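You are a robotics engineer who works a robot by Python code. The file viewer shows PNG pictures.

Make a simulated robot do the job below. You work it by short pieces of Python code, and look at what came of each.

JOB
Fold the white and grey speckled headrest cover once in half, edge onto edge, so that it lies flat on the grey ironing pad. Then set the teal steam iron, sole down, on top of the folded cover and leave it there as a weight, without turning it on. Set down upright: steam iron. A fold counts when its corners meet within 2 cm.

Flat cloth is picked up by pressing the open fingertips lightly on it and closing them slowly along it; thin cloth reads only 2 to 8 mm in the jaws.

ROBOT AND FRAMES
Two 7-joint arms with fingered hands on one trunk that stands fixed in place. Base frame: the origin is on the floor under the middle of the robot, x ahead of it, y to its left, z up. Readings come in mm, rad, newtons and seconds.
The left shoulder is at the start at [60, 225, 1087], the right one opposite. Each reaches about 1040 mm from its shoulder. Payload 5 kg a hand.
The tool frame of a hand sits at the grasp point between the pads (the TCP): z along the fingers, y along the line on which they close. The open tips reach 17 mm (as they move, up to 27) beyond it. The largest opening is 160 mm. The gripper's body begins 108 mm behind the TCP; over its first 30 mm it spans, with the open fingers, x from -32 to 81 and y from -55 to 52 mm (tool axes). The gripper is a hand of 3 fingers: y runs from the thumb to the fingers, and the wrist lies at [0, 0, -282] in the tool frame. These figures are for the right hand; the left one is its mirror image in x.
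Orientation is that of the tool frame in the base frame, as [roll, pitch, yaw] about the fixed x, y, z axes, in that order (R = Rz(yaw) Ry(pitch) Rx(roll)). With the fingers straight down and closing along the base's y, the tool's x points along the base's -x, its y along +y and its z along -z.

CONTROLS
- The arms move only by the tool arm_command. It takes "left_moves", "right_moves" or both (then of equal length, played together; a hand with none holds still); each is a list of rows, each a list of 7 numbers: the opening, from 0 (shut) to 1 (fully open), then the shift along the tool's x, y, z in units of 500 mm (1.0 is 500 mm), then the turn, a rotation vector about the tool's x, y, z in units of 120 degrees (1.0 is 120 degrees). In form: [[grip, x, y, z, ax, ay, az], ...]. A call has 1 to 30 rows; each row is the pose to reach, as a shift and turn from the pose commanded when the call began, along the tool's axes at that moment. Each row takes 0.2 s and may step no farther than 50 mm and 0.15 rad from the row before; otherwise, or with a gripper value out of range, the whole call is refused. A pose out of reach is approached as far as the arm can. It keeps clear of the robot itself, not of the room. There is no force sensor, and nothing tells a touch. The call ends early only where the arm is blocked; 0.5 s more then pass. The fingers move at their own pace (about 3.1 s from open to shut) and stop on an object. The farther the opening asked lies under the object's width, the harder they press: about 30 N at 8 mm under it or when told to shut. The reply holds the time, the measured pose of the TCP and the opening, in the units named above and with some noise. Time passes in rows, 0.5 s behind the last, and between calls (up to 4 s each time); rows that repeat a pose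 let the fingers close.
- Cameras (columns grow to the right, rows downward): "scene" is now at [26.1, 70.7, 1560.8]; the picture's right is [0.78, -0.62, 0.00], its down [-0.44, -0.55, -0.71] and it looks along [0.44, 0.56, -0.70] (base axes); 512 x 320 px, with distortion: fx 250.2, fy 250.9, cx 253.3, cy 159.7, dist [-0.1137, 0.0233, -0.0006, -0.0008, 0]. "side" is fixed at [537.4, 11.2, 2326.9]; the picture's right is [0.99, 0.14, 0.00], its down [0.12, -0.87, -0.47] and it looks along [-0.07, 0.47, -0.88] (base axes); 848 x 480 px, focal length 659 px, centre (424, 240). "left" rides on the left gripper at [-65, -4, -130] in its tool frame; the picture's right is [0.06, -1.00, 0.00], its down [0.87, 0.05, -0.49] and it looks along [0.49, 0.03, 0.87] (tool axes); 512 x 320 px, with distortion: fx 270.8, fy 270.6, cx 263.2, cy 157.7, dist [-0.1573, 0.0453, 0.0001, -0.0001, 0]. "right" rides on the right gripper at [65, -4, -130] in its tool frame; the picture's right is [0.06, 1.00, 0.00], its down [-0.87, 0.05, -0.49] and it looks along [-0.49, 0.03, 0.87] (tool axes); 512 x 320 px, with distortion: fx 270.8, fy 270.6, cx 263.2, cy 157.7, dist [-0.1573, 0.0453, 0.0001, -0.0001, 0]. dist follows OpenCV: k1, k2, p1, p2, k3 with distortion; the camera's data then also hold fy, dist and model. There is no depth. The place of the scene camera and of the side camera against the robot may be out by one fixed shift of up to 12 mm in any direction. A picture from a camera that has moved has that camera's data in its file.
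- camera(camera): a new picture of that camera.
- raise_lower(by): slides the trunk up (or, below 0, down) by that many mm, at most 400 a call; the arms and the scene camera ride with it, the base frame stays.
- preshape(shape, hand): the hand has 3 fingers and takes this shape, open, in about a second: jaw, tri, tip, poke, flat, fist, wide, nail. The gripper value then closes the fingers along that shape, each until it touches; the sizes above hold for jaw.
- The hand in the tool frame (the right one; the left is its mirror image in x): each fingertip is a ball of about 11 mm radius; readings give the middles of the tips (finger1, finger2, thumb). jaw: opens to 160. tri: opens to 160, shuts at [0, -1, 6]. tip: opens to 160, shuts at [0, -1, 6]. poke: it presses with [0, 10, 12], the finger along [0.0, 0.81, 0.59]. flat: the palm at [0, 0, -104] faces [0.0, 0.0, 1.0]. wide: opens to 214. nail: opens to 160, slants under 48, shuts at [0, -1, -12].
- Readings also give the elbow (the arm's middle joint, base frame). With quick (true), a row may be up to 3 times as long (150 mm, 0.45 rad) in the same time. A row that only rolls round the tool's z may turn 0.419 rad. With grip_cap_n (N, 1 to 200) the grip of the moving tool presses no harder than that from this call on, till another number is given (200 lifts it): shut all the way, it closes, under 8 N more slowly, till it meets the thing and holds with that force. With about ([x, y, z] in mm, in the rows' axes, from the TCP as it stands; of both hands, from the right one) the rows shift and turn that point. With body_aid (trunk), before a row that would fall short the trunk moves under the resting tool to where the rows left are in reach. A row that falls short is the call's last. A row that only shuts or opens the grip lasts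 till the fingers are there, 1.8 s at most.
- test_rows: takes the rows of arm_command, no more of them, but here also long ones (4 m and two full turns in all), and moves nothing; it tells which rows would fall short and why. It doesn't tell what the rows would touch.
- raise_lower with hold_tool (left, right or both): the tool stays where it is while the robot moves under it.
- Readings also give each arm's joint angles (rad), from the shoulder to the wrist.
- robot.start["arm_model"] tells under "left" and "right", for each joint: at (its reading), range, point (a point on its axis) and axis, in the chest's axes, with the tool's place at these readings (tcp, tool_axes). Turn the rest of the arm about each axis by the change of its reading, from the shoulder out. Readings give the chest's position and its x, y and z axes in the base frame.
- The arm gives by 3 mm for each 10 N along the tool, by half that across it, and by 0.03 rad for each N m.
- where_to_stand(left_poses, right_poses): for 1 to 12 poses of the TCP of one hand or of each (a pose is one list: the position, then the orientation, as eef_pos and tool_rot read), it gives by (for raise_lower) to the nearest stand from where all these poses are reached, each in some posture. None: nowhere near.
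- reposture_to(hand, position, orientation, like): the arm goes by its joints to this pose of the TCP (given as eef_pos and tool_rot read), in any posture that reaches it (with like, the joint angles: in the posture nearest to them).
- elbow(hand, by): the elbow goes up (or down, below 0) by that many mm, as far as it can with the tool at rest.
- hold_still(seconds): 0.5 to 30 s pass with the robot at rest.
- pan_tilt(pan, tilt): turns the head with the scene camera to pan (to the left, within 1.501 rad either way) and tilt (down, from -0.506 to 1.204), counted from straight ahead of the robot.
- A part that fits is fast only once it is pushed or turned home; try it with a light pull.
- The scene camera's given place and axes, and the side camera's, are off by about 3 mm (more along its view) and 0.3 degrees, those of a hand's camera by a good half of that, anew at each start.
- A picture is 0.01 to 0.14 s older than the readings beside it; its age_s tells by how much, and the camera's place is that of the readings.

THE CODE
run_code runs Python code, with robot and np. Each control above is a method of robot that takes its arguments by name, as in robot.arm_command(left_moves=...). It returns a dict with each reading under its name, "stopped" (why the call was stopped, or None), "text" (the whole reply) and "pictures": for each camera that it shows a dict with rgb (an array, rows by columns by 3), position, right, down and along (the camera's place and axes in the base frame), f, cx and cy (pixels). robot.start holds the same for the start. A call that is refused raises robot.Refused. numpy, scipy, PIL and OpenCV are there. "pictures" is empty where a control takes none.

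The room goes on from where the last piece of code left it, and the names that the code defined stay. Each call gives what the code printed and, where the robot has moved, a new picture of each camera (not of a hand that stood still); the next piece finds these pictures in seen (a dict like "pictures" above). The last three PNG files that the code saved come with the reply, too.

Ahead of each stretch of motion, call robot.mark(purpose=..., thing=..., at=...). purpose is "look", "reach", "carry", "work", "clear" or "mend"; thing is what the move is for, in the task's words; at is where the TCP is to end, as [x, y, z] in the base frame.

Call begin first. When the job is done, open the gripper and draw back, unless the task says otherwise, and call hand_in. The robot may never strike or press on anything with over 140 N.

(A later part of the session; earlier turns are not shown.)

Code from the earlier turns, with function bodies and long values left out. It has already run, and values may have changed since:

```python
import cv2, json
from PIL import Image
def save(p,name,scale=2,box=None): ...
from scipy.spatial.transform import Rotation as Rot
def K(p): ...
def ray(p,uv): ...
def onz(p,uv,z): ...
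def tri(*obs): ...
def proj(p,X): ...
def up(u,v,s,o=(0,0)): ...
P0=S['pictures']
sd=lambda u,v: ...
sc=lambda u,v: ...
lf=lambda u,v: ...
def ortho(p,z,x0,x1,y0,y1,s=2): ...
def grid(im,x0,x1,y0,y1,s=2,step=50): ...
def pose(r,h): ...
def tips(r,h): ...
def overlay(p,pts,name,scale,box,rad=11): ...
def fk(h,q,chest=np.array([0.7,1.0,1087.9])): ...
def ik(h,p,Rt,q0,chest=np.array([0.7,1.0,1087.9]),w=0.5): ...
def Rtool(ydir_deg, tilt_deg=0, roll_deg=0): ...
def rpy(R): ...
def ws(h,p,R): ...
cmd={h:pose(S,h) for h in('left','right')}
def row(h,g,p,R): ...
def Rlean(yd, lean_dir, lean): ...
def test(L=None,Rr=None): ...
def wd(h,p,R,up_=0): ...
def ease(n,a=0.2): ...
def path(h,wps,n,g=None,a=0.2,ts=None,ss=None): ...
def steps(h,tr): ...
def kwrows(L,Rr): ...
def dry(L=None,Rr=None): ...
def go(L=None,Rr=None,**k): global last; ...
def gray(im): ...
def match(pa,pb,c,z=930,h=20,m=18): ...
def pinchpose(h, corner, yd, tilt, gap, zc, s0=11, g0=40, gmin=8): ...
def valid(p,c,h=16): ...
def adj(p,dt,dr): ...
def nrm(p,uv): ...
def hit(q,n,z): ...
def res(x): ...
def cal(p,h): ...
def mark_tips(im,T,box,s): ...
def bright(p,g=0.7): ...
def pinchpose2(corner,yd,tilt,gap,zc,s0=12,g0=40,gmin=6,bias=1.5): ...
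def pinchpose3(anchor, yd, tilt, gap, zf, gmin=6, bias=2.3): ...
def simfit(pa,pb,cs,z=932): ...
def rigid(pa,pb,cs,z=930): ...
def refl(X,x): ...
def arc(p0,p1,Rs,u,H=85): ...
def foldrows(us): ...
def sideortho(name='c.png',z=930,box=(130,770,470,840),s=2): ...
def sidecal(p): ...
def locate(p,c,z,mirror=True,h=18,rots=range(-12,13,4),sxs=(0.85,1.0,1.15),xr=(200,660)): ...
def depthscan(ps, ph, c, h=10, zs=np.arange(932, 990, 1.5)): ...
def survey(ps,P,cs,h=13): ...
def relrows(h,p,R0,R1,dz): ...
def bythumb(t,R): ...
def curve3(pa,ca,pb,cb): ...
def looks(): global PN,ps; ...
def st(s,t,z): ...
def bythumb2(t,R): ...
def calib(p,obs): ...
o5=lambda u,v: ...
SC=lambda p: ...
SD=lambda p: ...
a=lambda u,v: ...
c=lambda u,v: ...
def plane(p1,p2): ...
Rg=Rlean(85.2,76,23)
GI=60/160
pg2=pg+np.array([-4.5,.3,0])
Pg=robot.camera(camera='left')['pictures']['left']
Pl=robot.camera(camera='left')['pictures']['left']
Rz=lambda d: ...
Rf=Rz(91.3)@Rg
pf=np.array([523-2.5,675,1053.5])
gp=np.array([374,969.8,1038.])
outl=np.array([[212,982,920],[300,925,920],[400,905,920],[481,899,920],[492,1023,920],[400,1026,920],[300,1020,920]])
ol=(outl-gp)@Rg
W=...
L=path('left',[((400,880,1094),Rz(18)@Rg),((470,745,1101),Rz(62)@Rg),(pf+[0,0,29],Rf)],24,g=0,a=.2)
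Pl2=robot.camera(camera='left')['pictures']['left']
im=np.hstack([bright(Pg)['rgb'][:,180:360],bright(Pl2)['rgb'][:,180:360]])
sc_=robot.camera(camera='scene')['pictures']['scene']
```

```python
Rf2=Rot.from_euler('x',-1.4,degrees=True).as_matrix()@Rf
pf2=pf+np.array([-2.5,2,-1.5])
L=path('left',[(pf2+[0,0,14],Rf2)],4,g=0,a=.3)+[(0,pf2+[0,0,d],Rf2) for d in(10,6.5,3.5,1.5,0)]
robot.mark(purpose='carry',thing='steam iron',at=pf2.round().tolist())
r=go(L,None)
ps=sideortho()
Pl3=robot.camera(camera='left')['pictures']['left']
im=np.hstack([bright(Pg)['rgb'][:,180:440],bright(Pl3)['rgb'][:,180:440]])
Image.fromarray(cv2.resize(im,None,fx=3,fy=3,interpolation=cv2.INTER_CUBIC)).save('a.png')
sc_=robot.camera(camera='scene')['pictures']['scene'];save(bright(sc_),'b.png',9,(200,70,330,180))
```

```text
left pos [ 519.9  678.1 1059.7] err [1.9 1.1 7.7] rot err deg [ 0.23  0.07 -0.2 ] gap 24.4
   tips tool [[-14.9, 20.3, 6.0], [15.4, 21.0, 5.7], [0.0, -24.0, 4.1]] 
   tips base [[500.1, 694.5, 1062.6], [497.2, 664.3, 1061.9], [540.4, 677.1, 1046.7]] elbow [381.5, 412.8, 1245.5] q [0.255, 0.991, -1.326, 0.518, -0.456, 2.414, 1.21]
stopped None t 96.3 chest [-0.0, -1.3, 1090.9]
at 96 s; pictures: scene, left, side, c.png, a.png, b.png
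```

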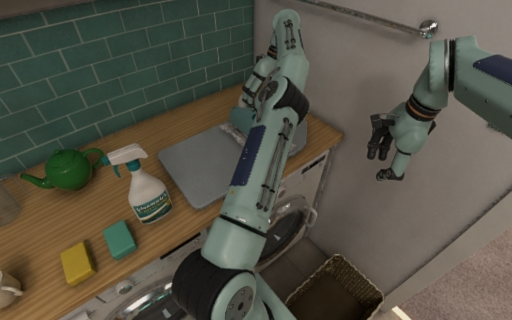

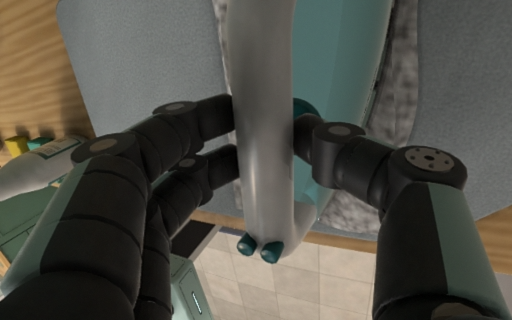

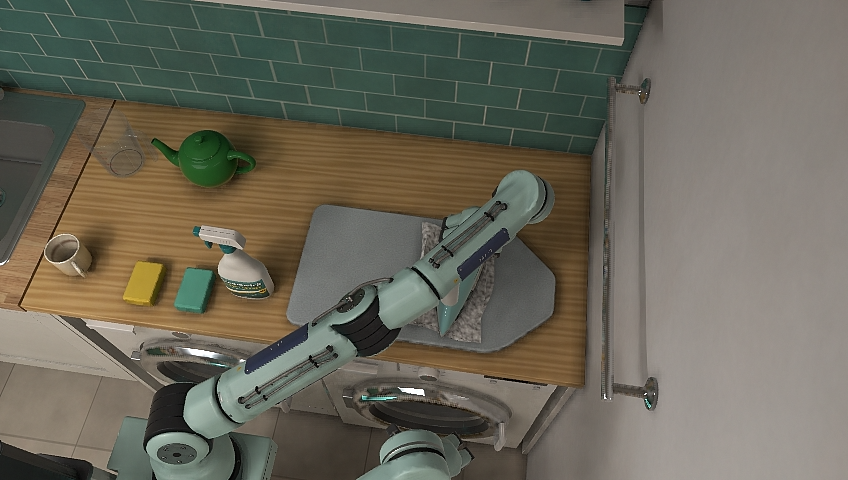

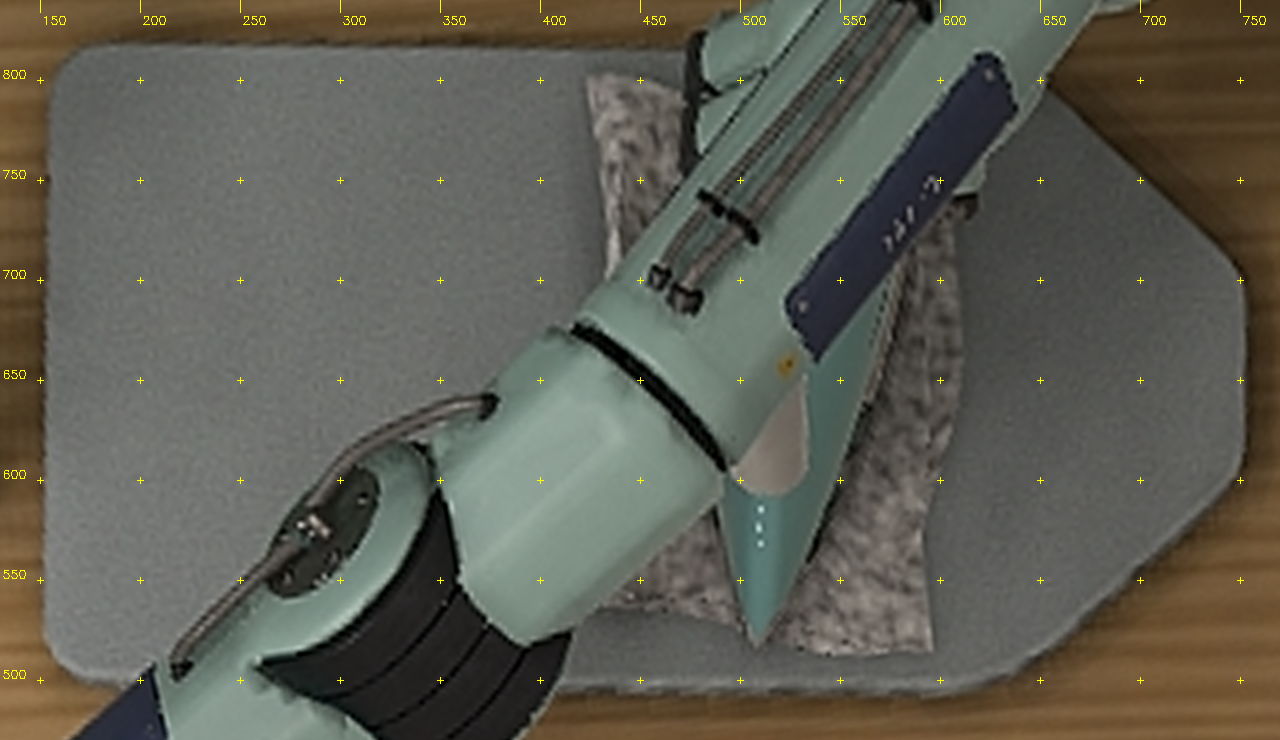

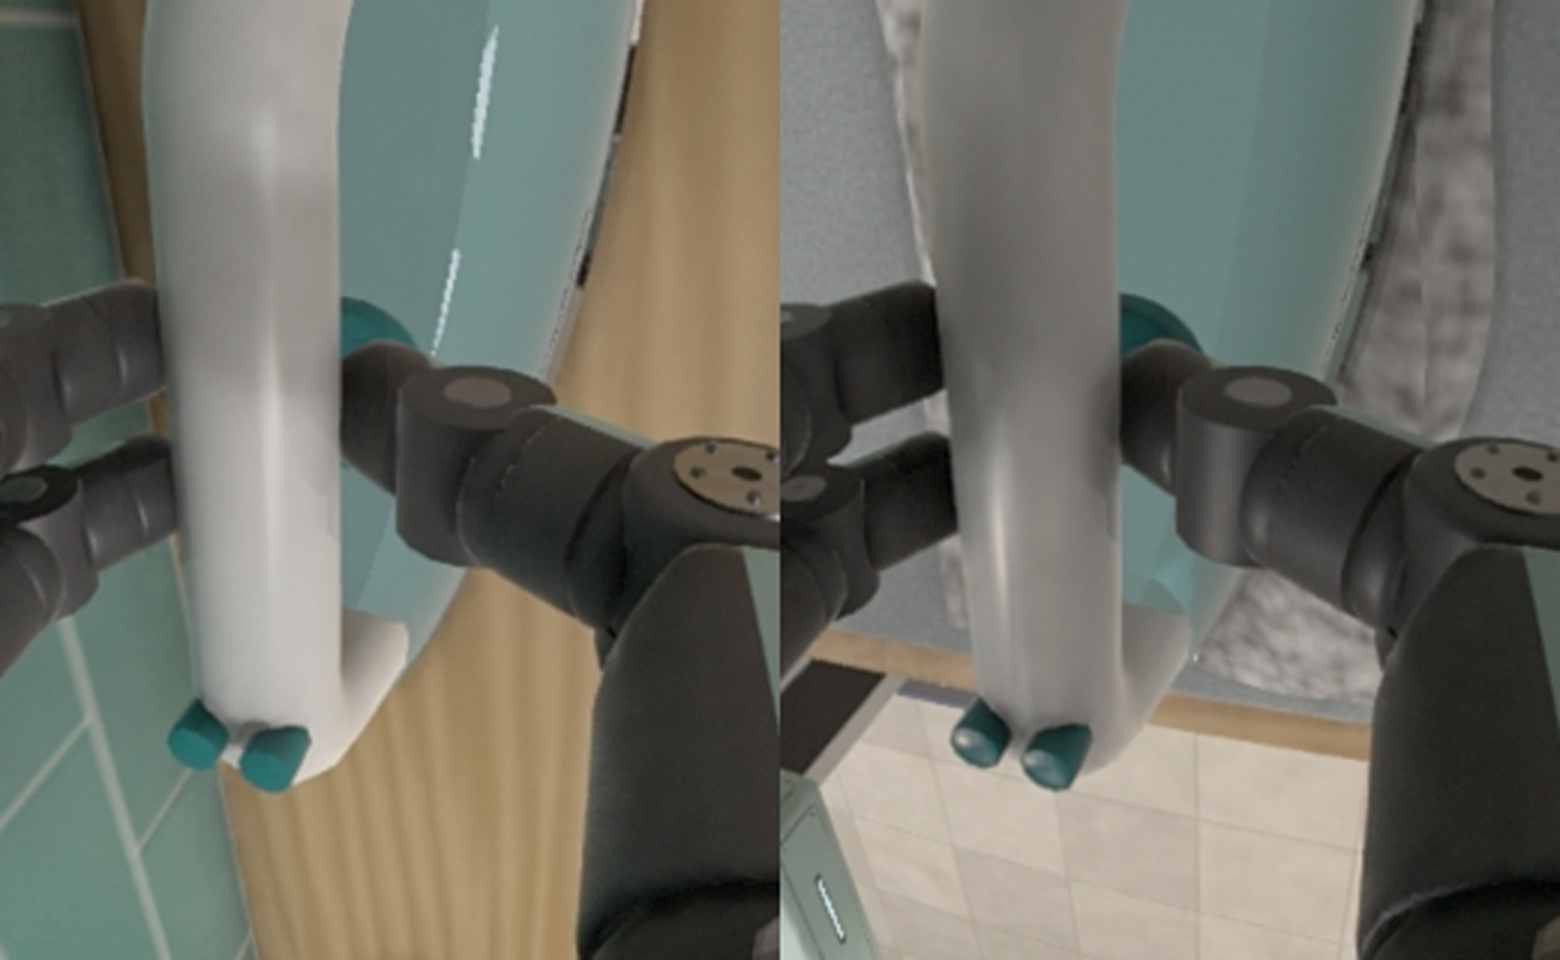

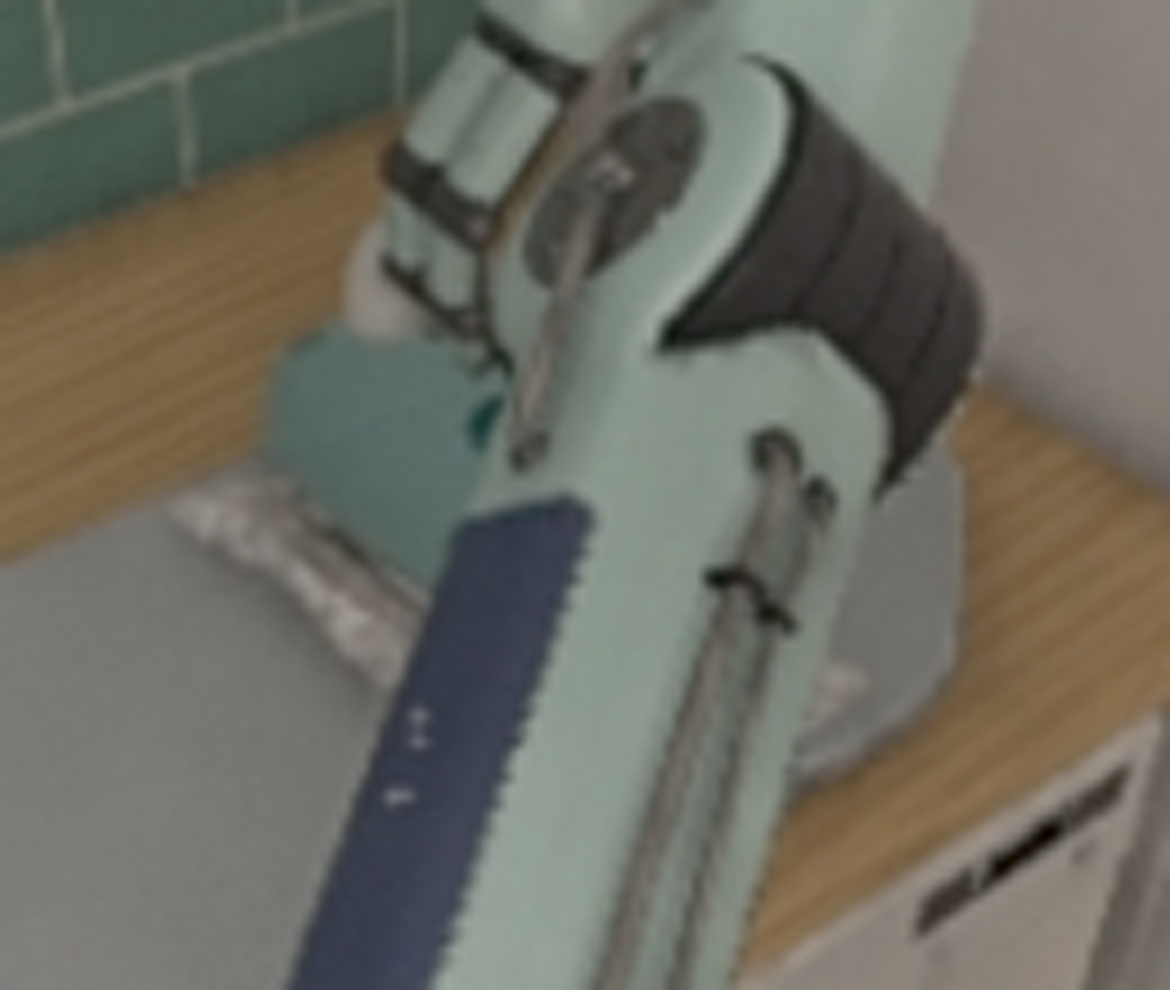

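```python
p1=pf2+np.array([0,0,6.5])
L=[(0,p1,Rf2),(GI,p1,Rf2),(GI,p1,Rf2)]
robot.mark(purpose='clear',thing='steam iron',at=[515,675,1130])
sv=cmd['left'];cmd['left']=(p1,Rf2)
Lb=path('left',[(p1+[6,-1,30],Rlean(176.5,167,17)),(p1+[2,-2,72],Rlean(172,167,7))],7,g=GI,a=.3)
cmd['left']=sv
print([round(wd('left',*t[1:])) for t in L+Lb]);dry(L+Lb,None)
r=go(L+Lb,None)
ps=sideortho()
Pl4=robot.camera(camera='left')['pictures']['left'];save(bright(Pl4),'a.png',3)
```

```text
[748, 748, 748, 748, 747, 744, 742, 739, 737, 736]
L steps (np.float64(16.8), 0.062)
every row is in reach
left fingertips at the last pose, as now bent (base frame): [[504.0, 693.0, 1128.0], [499.0, 663.0, 1128.0], [545.0, 672.0, 1125.0]]
left pos [ 521.2  676.2 1130.4] err [ 1.2  1.2 -0.1] rot err deg [-0.03  0.05  0.18] gap 61.5
   tips tool [[-14.9, 40.0, 6.7], [14.9, 39.6, 5.7], [-0.1, -42.3, 3.8]] 
   tips base [[483.1, 696.5, 1128.8], [479.5, 666.9, 1129.4], [562.4, 670.7, 1121.5]] elbow [338.9, 397.1, 1324.2] q [0.164, 0.78, -1.285, 0.682, -0.283, 2.222, 1.232]
stopped None t 100.6 chest [0.2, -1.1, 1090.7]
at 101 s; pictures: scene, left, side, c.png, a.png
```

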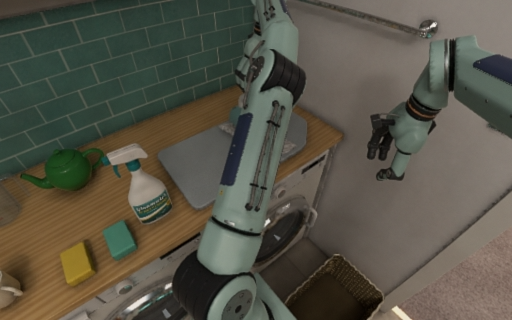

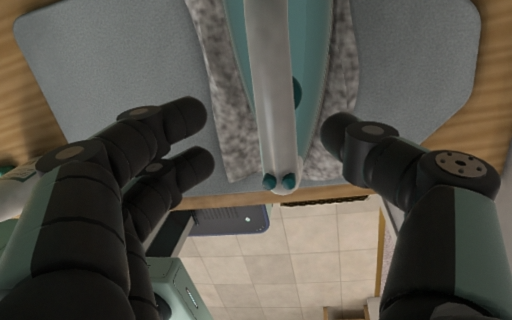

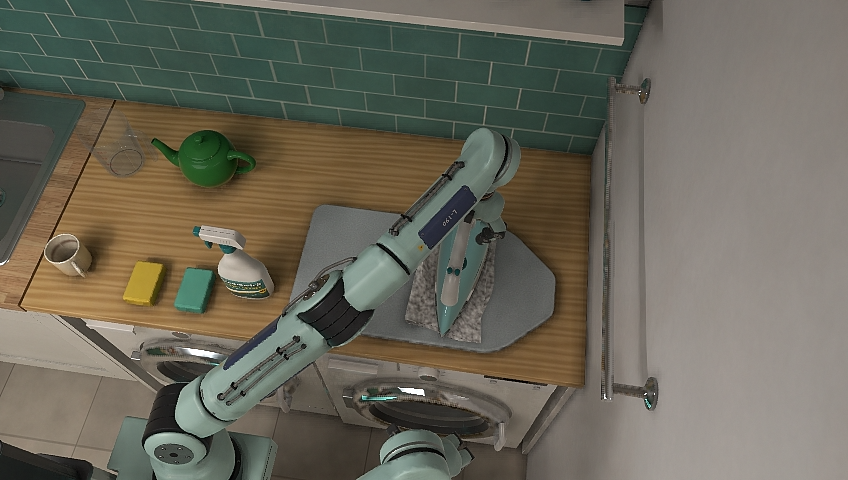

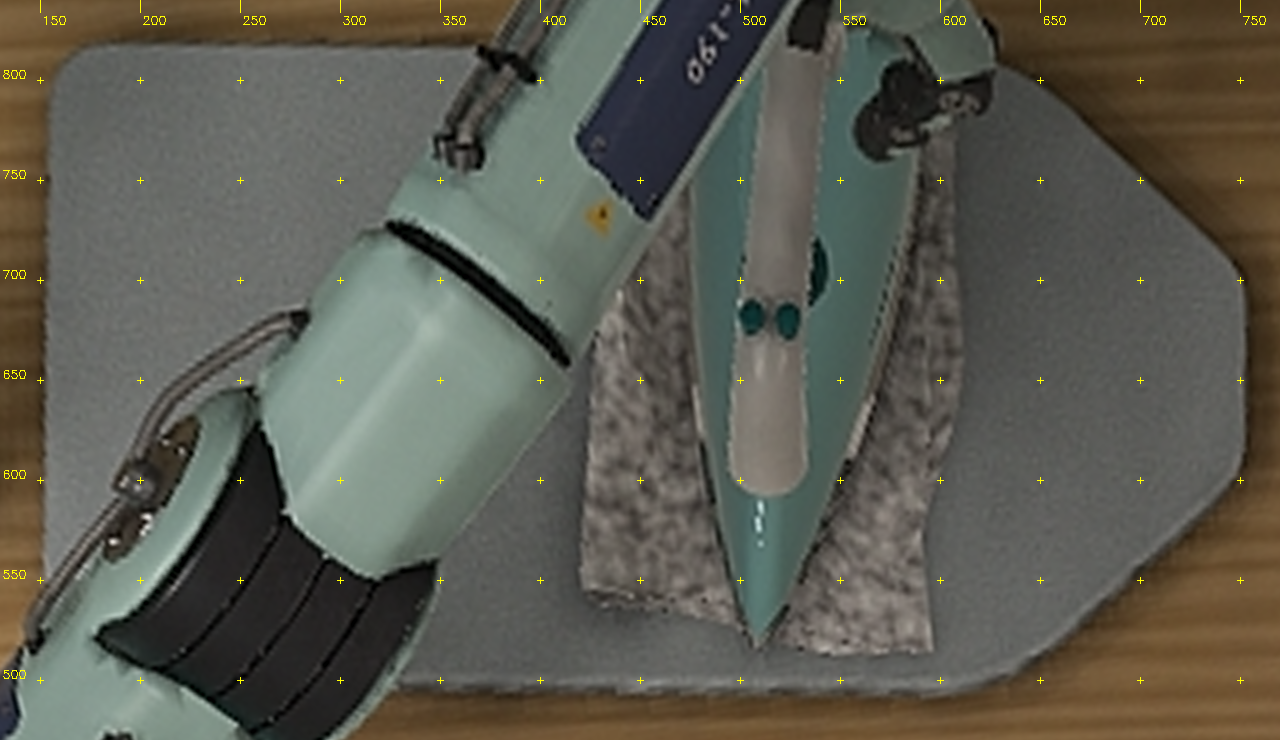

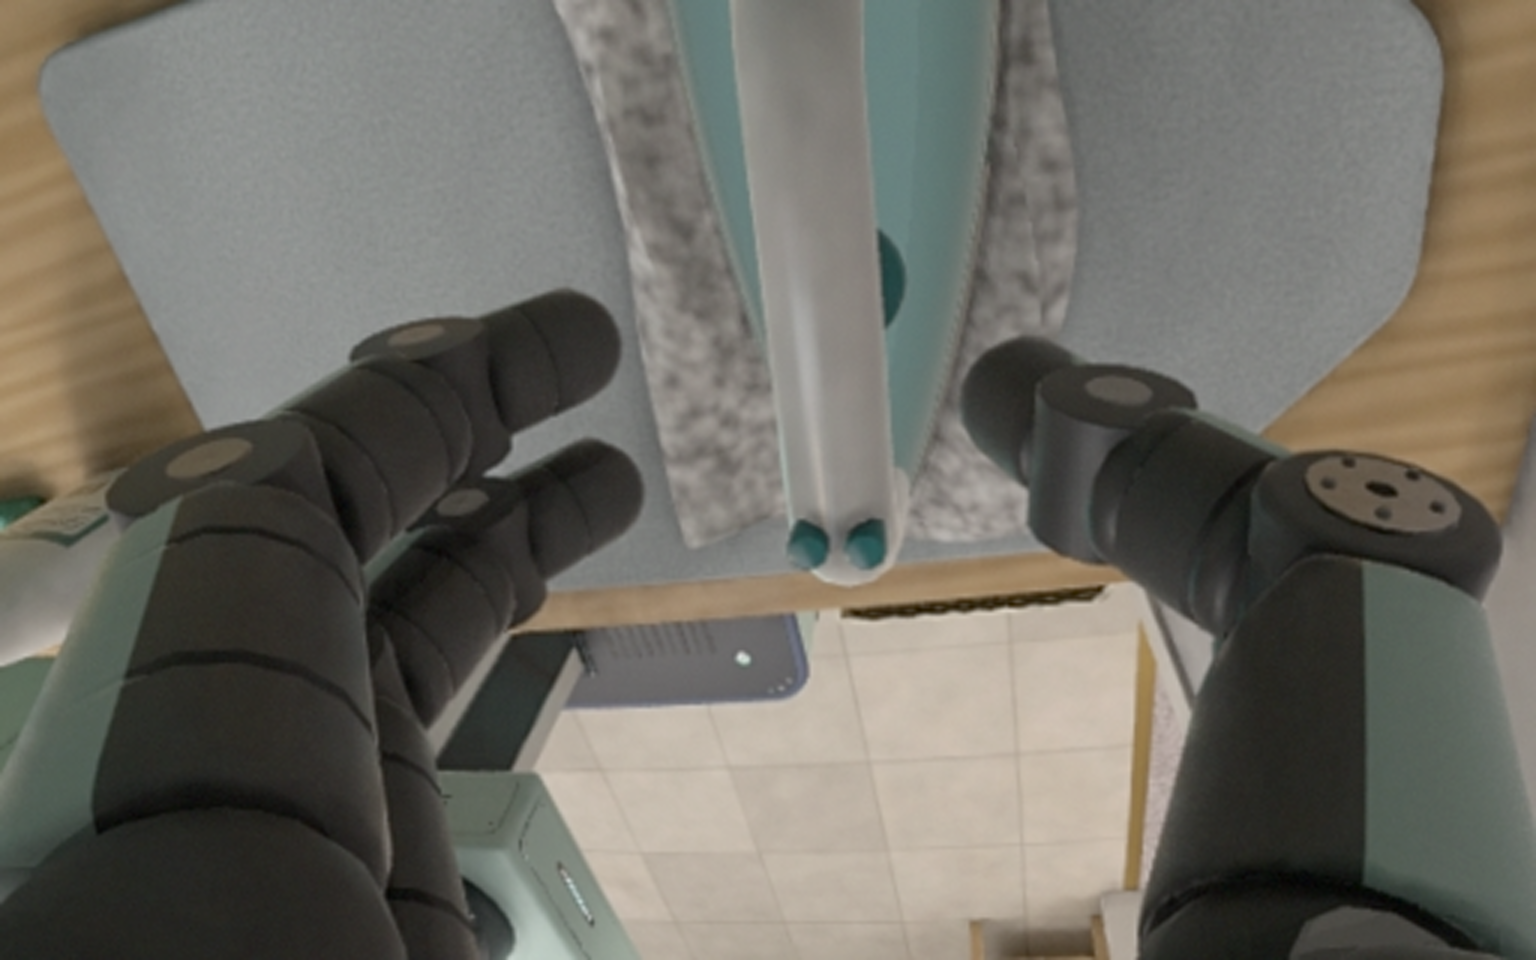

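```python
L=path('left',[((470,630,1165),Rlean(160,167,3)),((350,480,1215),Rtool(125))],12,g=1.0,a=.25)
print([round(wd('left',*t[1:])) for t in L]);dry(L,None)
robot.mark(purpose='clear',thing='steam iron',at=[350,480,1215])
r=go(L,None)
ps=sideortho()
PF={k:robot.camera(camera=k)['pictures'][k] for k in('left','side','scene')}
save(bright(PF['side']),'a.png',8,(395,190,515,355))
save(bright(PF['scene']),'b.png',9,(200,70,330,180))
```

```text
[732, 721, 704, 683, 664, 644, 625, 607, 588, 573, 565, 562]
L steps (np.float64(30.8), 0.095)
every row is in reach
left fingertips at the last pose, as now bent (base frame): [[341.0, 522.0, 1210.0], [317.0, 504.0, 1210.0], [376.0, 446.0, 1212.0]]
left pos [ 353.3  480.4 1215.8] err [3.3 0.4 0.8] rot err deg [-0.14 -0.17  0.16] gap 160.0
   tips tool [[-14.9, 90.2, 6.4], [14.7, 90.9, 5.1], [-0.1, -92.2, 5.4]] 
   tips base [[313.6, 562.7, 1209.1], [289.0, 546.2, 1210.4], [406.5, 405.1, 1210.7]] elbow [134.6, 199.6, 1486.0] q [-1.306, 0.506, -2.244, 1.684, -0.372, 1.801, 0.689]
stopped None t 103.7 chest [0.2, -1.3, 1090.8]
at 104 s; pictures: scene, left, side, c.png, a.png, b.png
```

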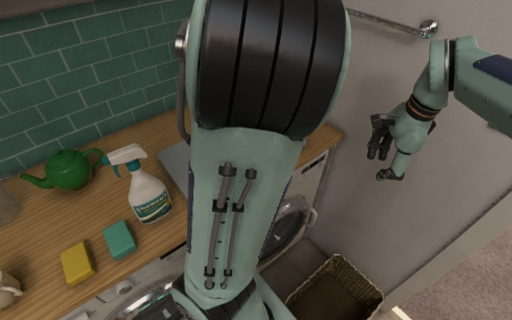

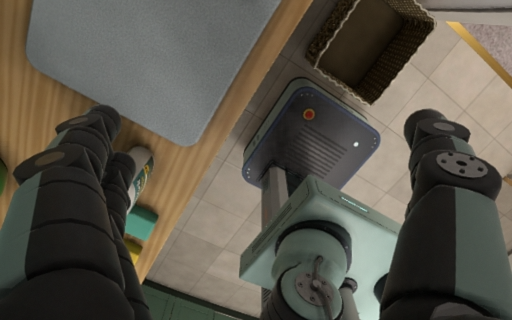

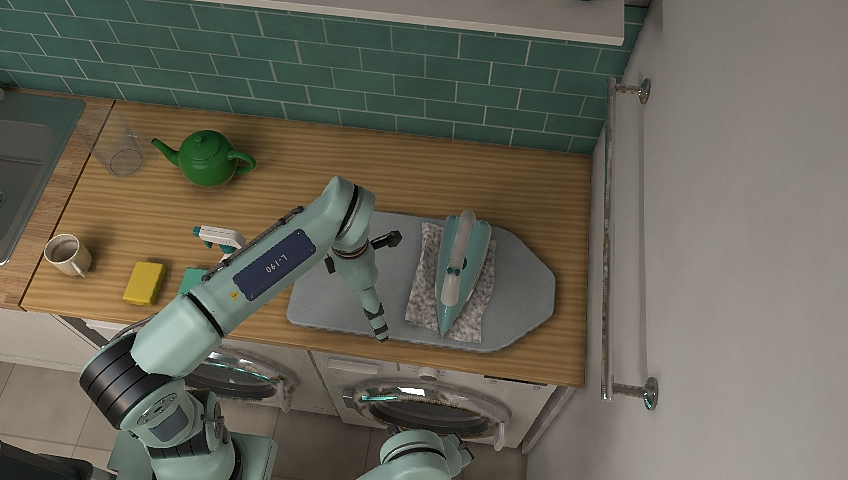

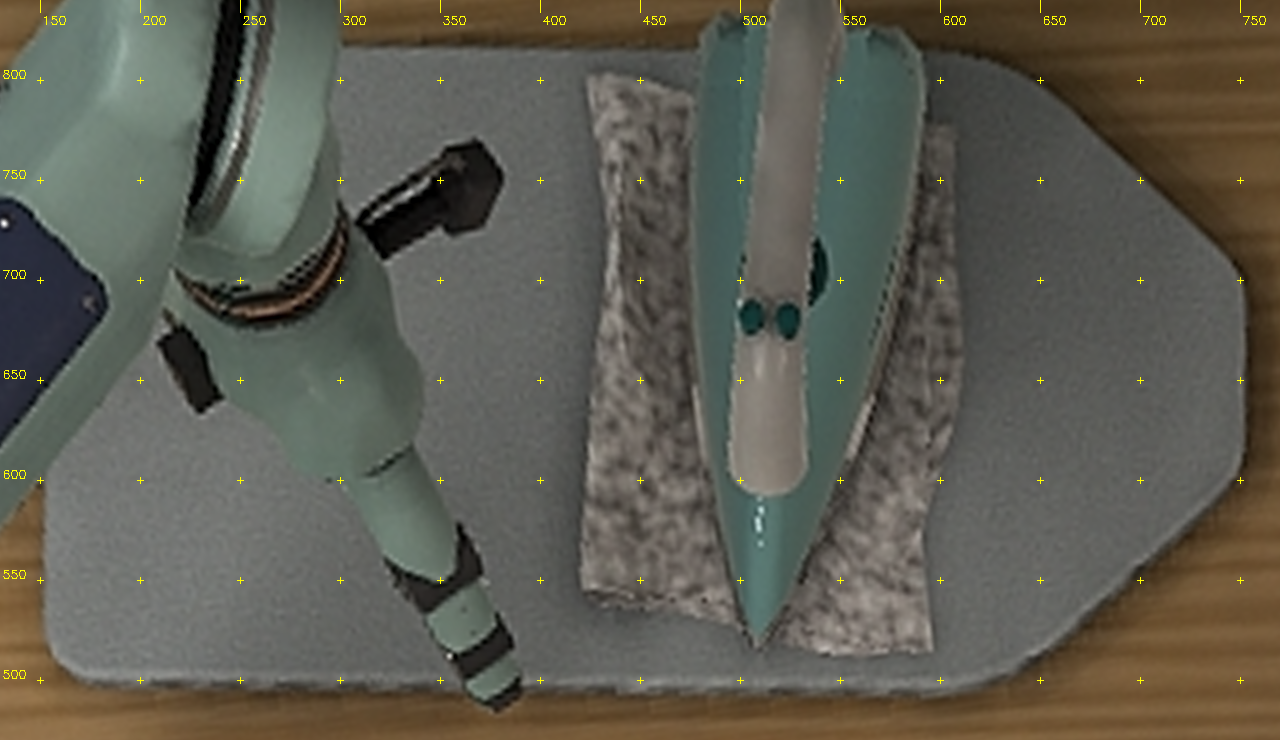

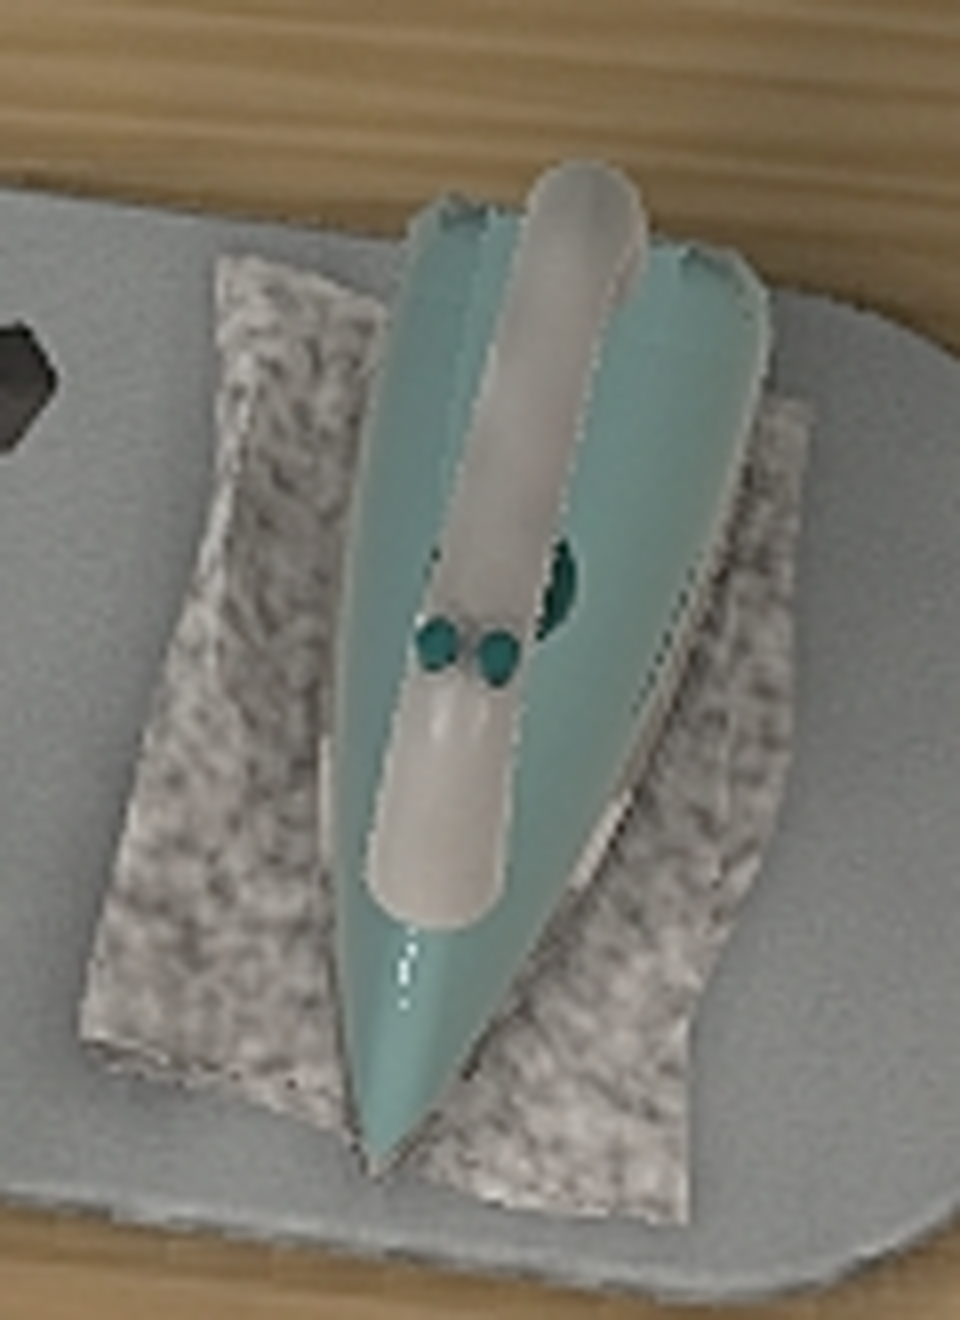

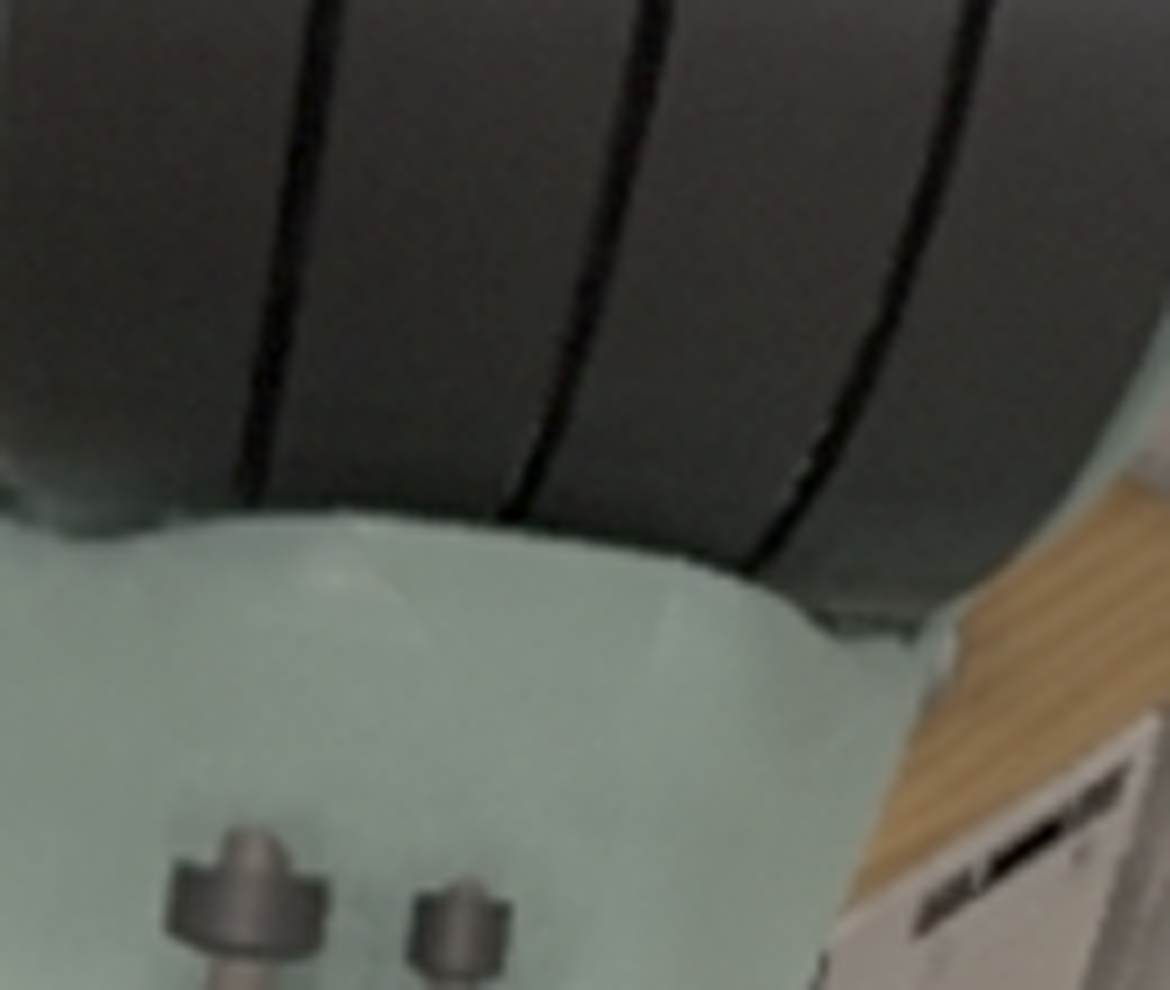

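```python
st_=[robot.camera(camera='side')['pictures']['side'] for i in range(6)]
now=dict(st_[0]);now['rgb']=np.mean([s['rgb'] for s in st_],0).astype(np.uint8);now=sidecal(now)
bef=sidecal(PN['side'])
b=(560,630,700,800)
i1=grid(ortho(bright(bef),933,*b,s=8),*b,s=8,step=20);i2=grid(ortho(bright(now),933,*b,s=8),*b,s=8,step=20)
Image.fromarray(np.hstack([i1,i2])).save('a.png')
for c_ in[(598,760),(598,735),(596,700),(585,640),(570,600),(455,600),(455,700),(455,760)]:
    m=match(bef,now,c_,z=933,h=8,m=8);print(c_,round(m[0],2),m[1])
b=(540,620,495,560)
Image.fromarray(grid(ortho(bright(now),933,*b,s=8),*b,s=8,step=20)).save('b.png')
d=np.abs(now['rgb'].astype(int)-P0['side']['rgb'].astype(int)).max(2)
Image.fromarray(np.clip(d*3,0,255).astype(np.uint8)).save('c.png')
```

```text
(598, 760) 0.46 [-5.27  2.16]
(598, 735) 0.91 [0.22 0.29]
(596, 700) 0.89 [ 0.84 -0.3 ]
(585, 640) 0.98 [ 0.18 -0.52]
(570, 600) 0.99 [ 0.09 -0.15]
(455, 600) 0.99 [ 0.31 -0.41]
(455, 700) 0.94 [-0.81 -2.92]
(455, 760) 0.94 [ 0.22 -1.59]
at 104 s; pictures: a.png, b.png, c.png
```

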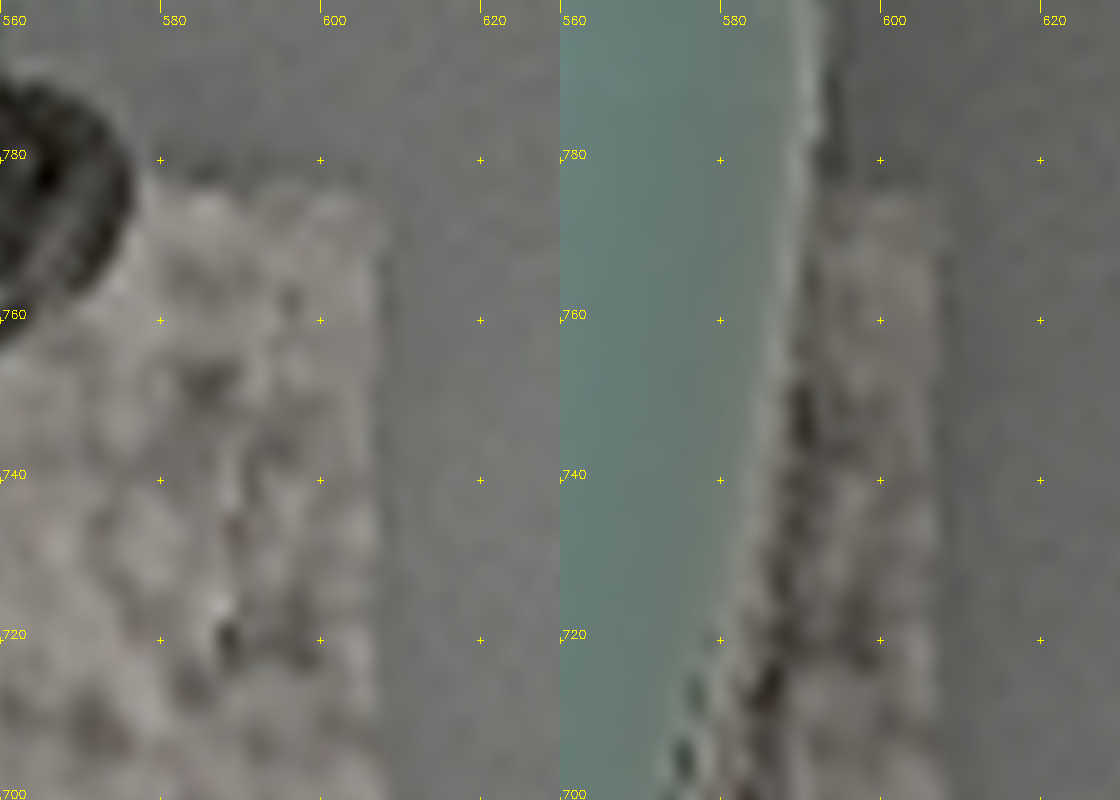

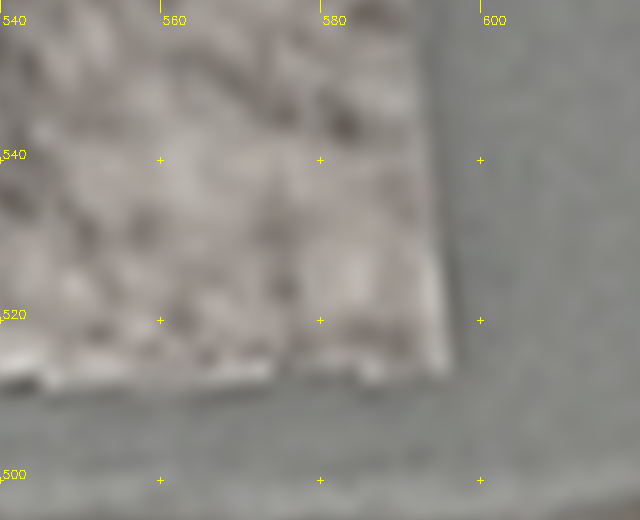

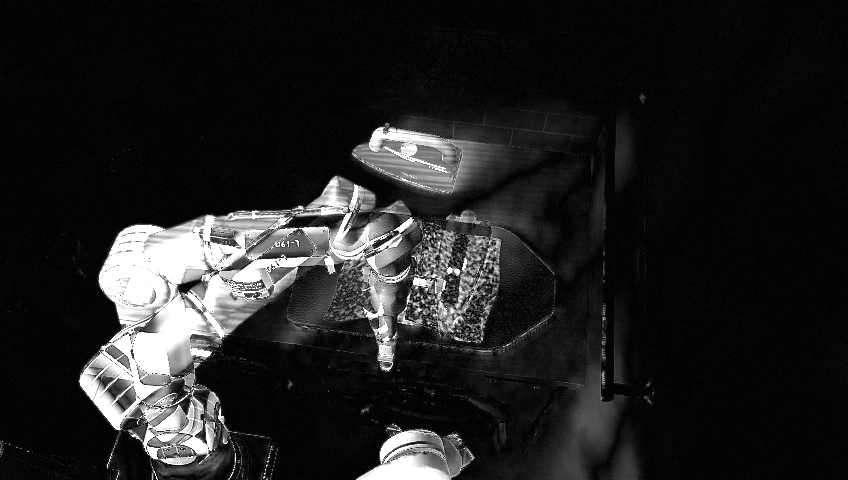

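Request:
hand_in()

```text
Handed in.
```

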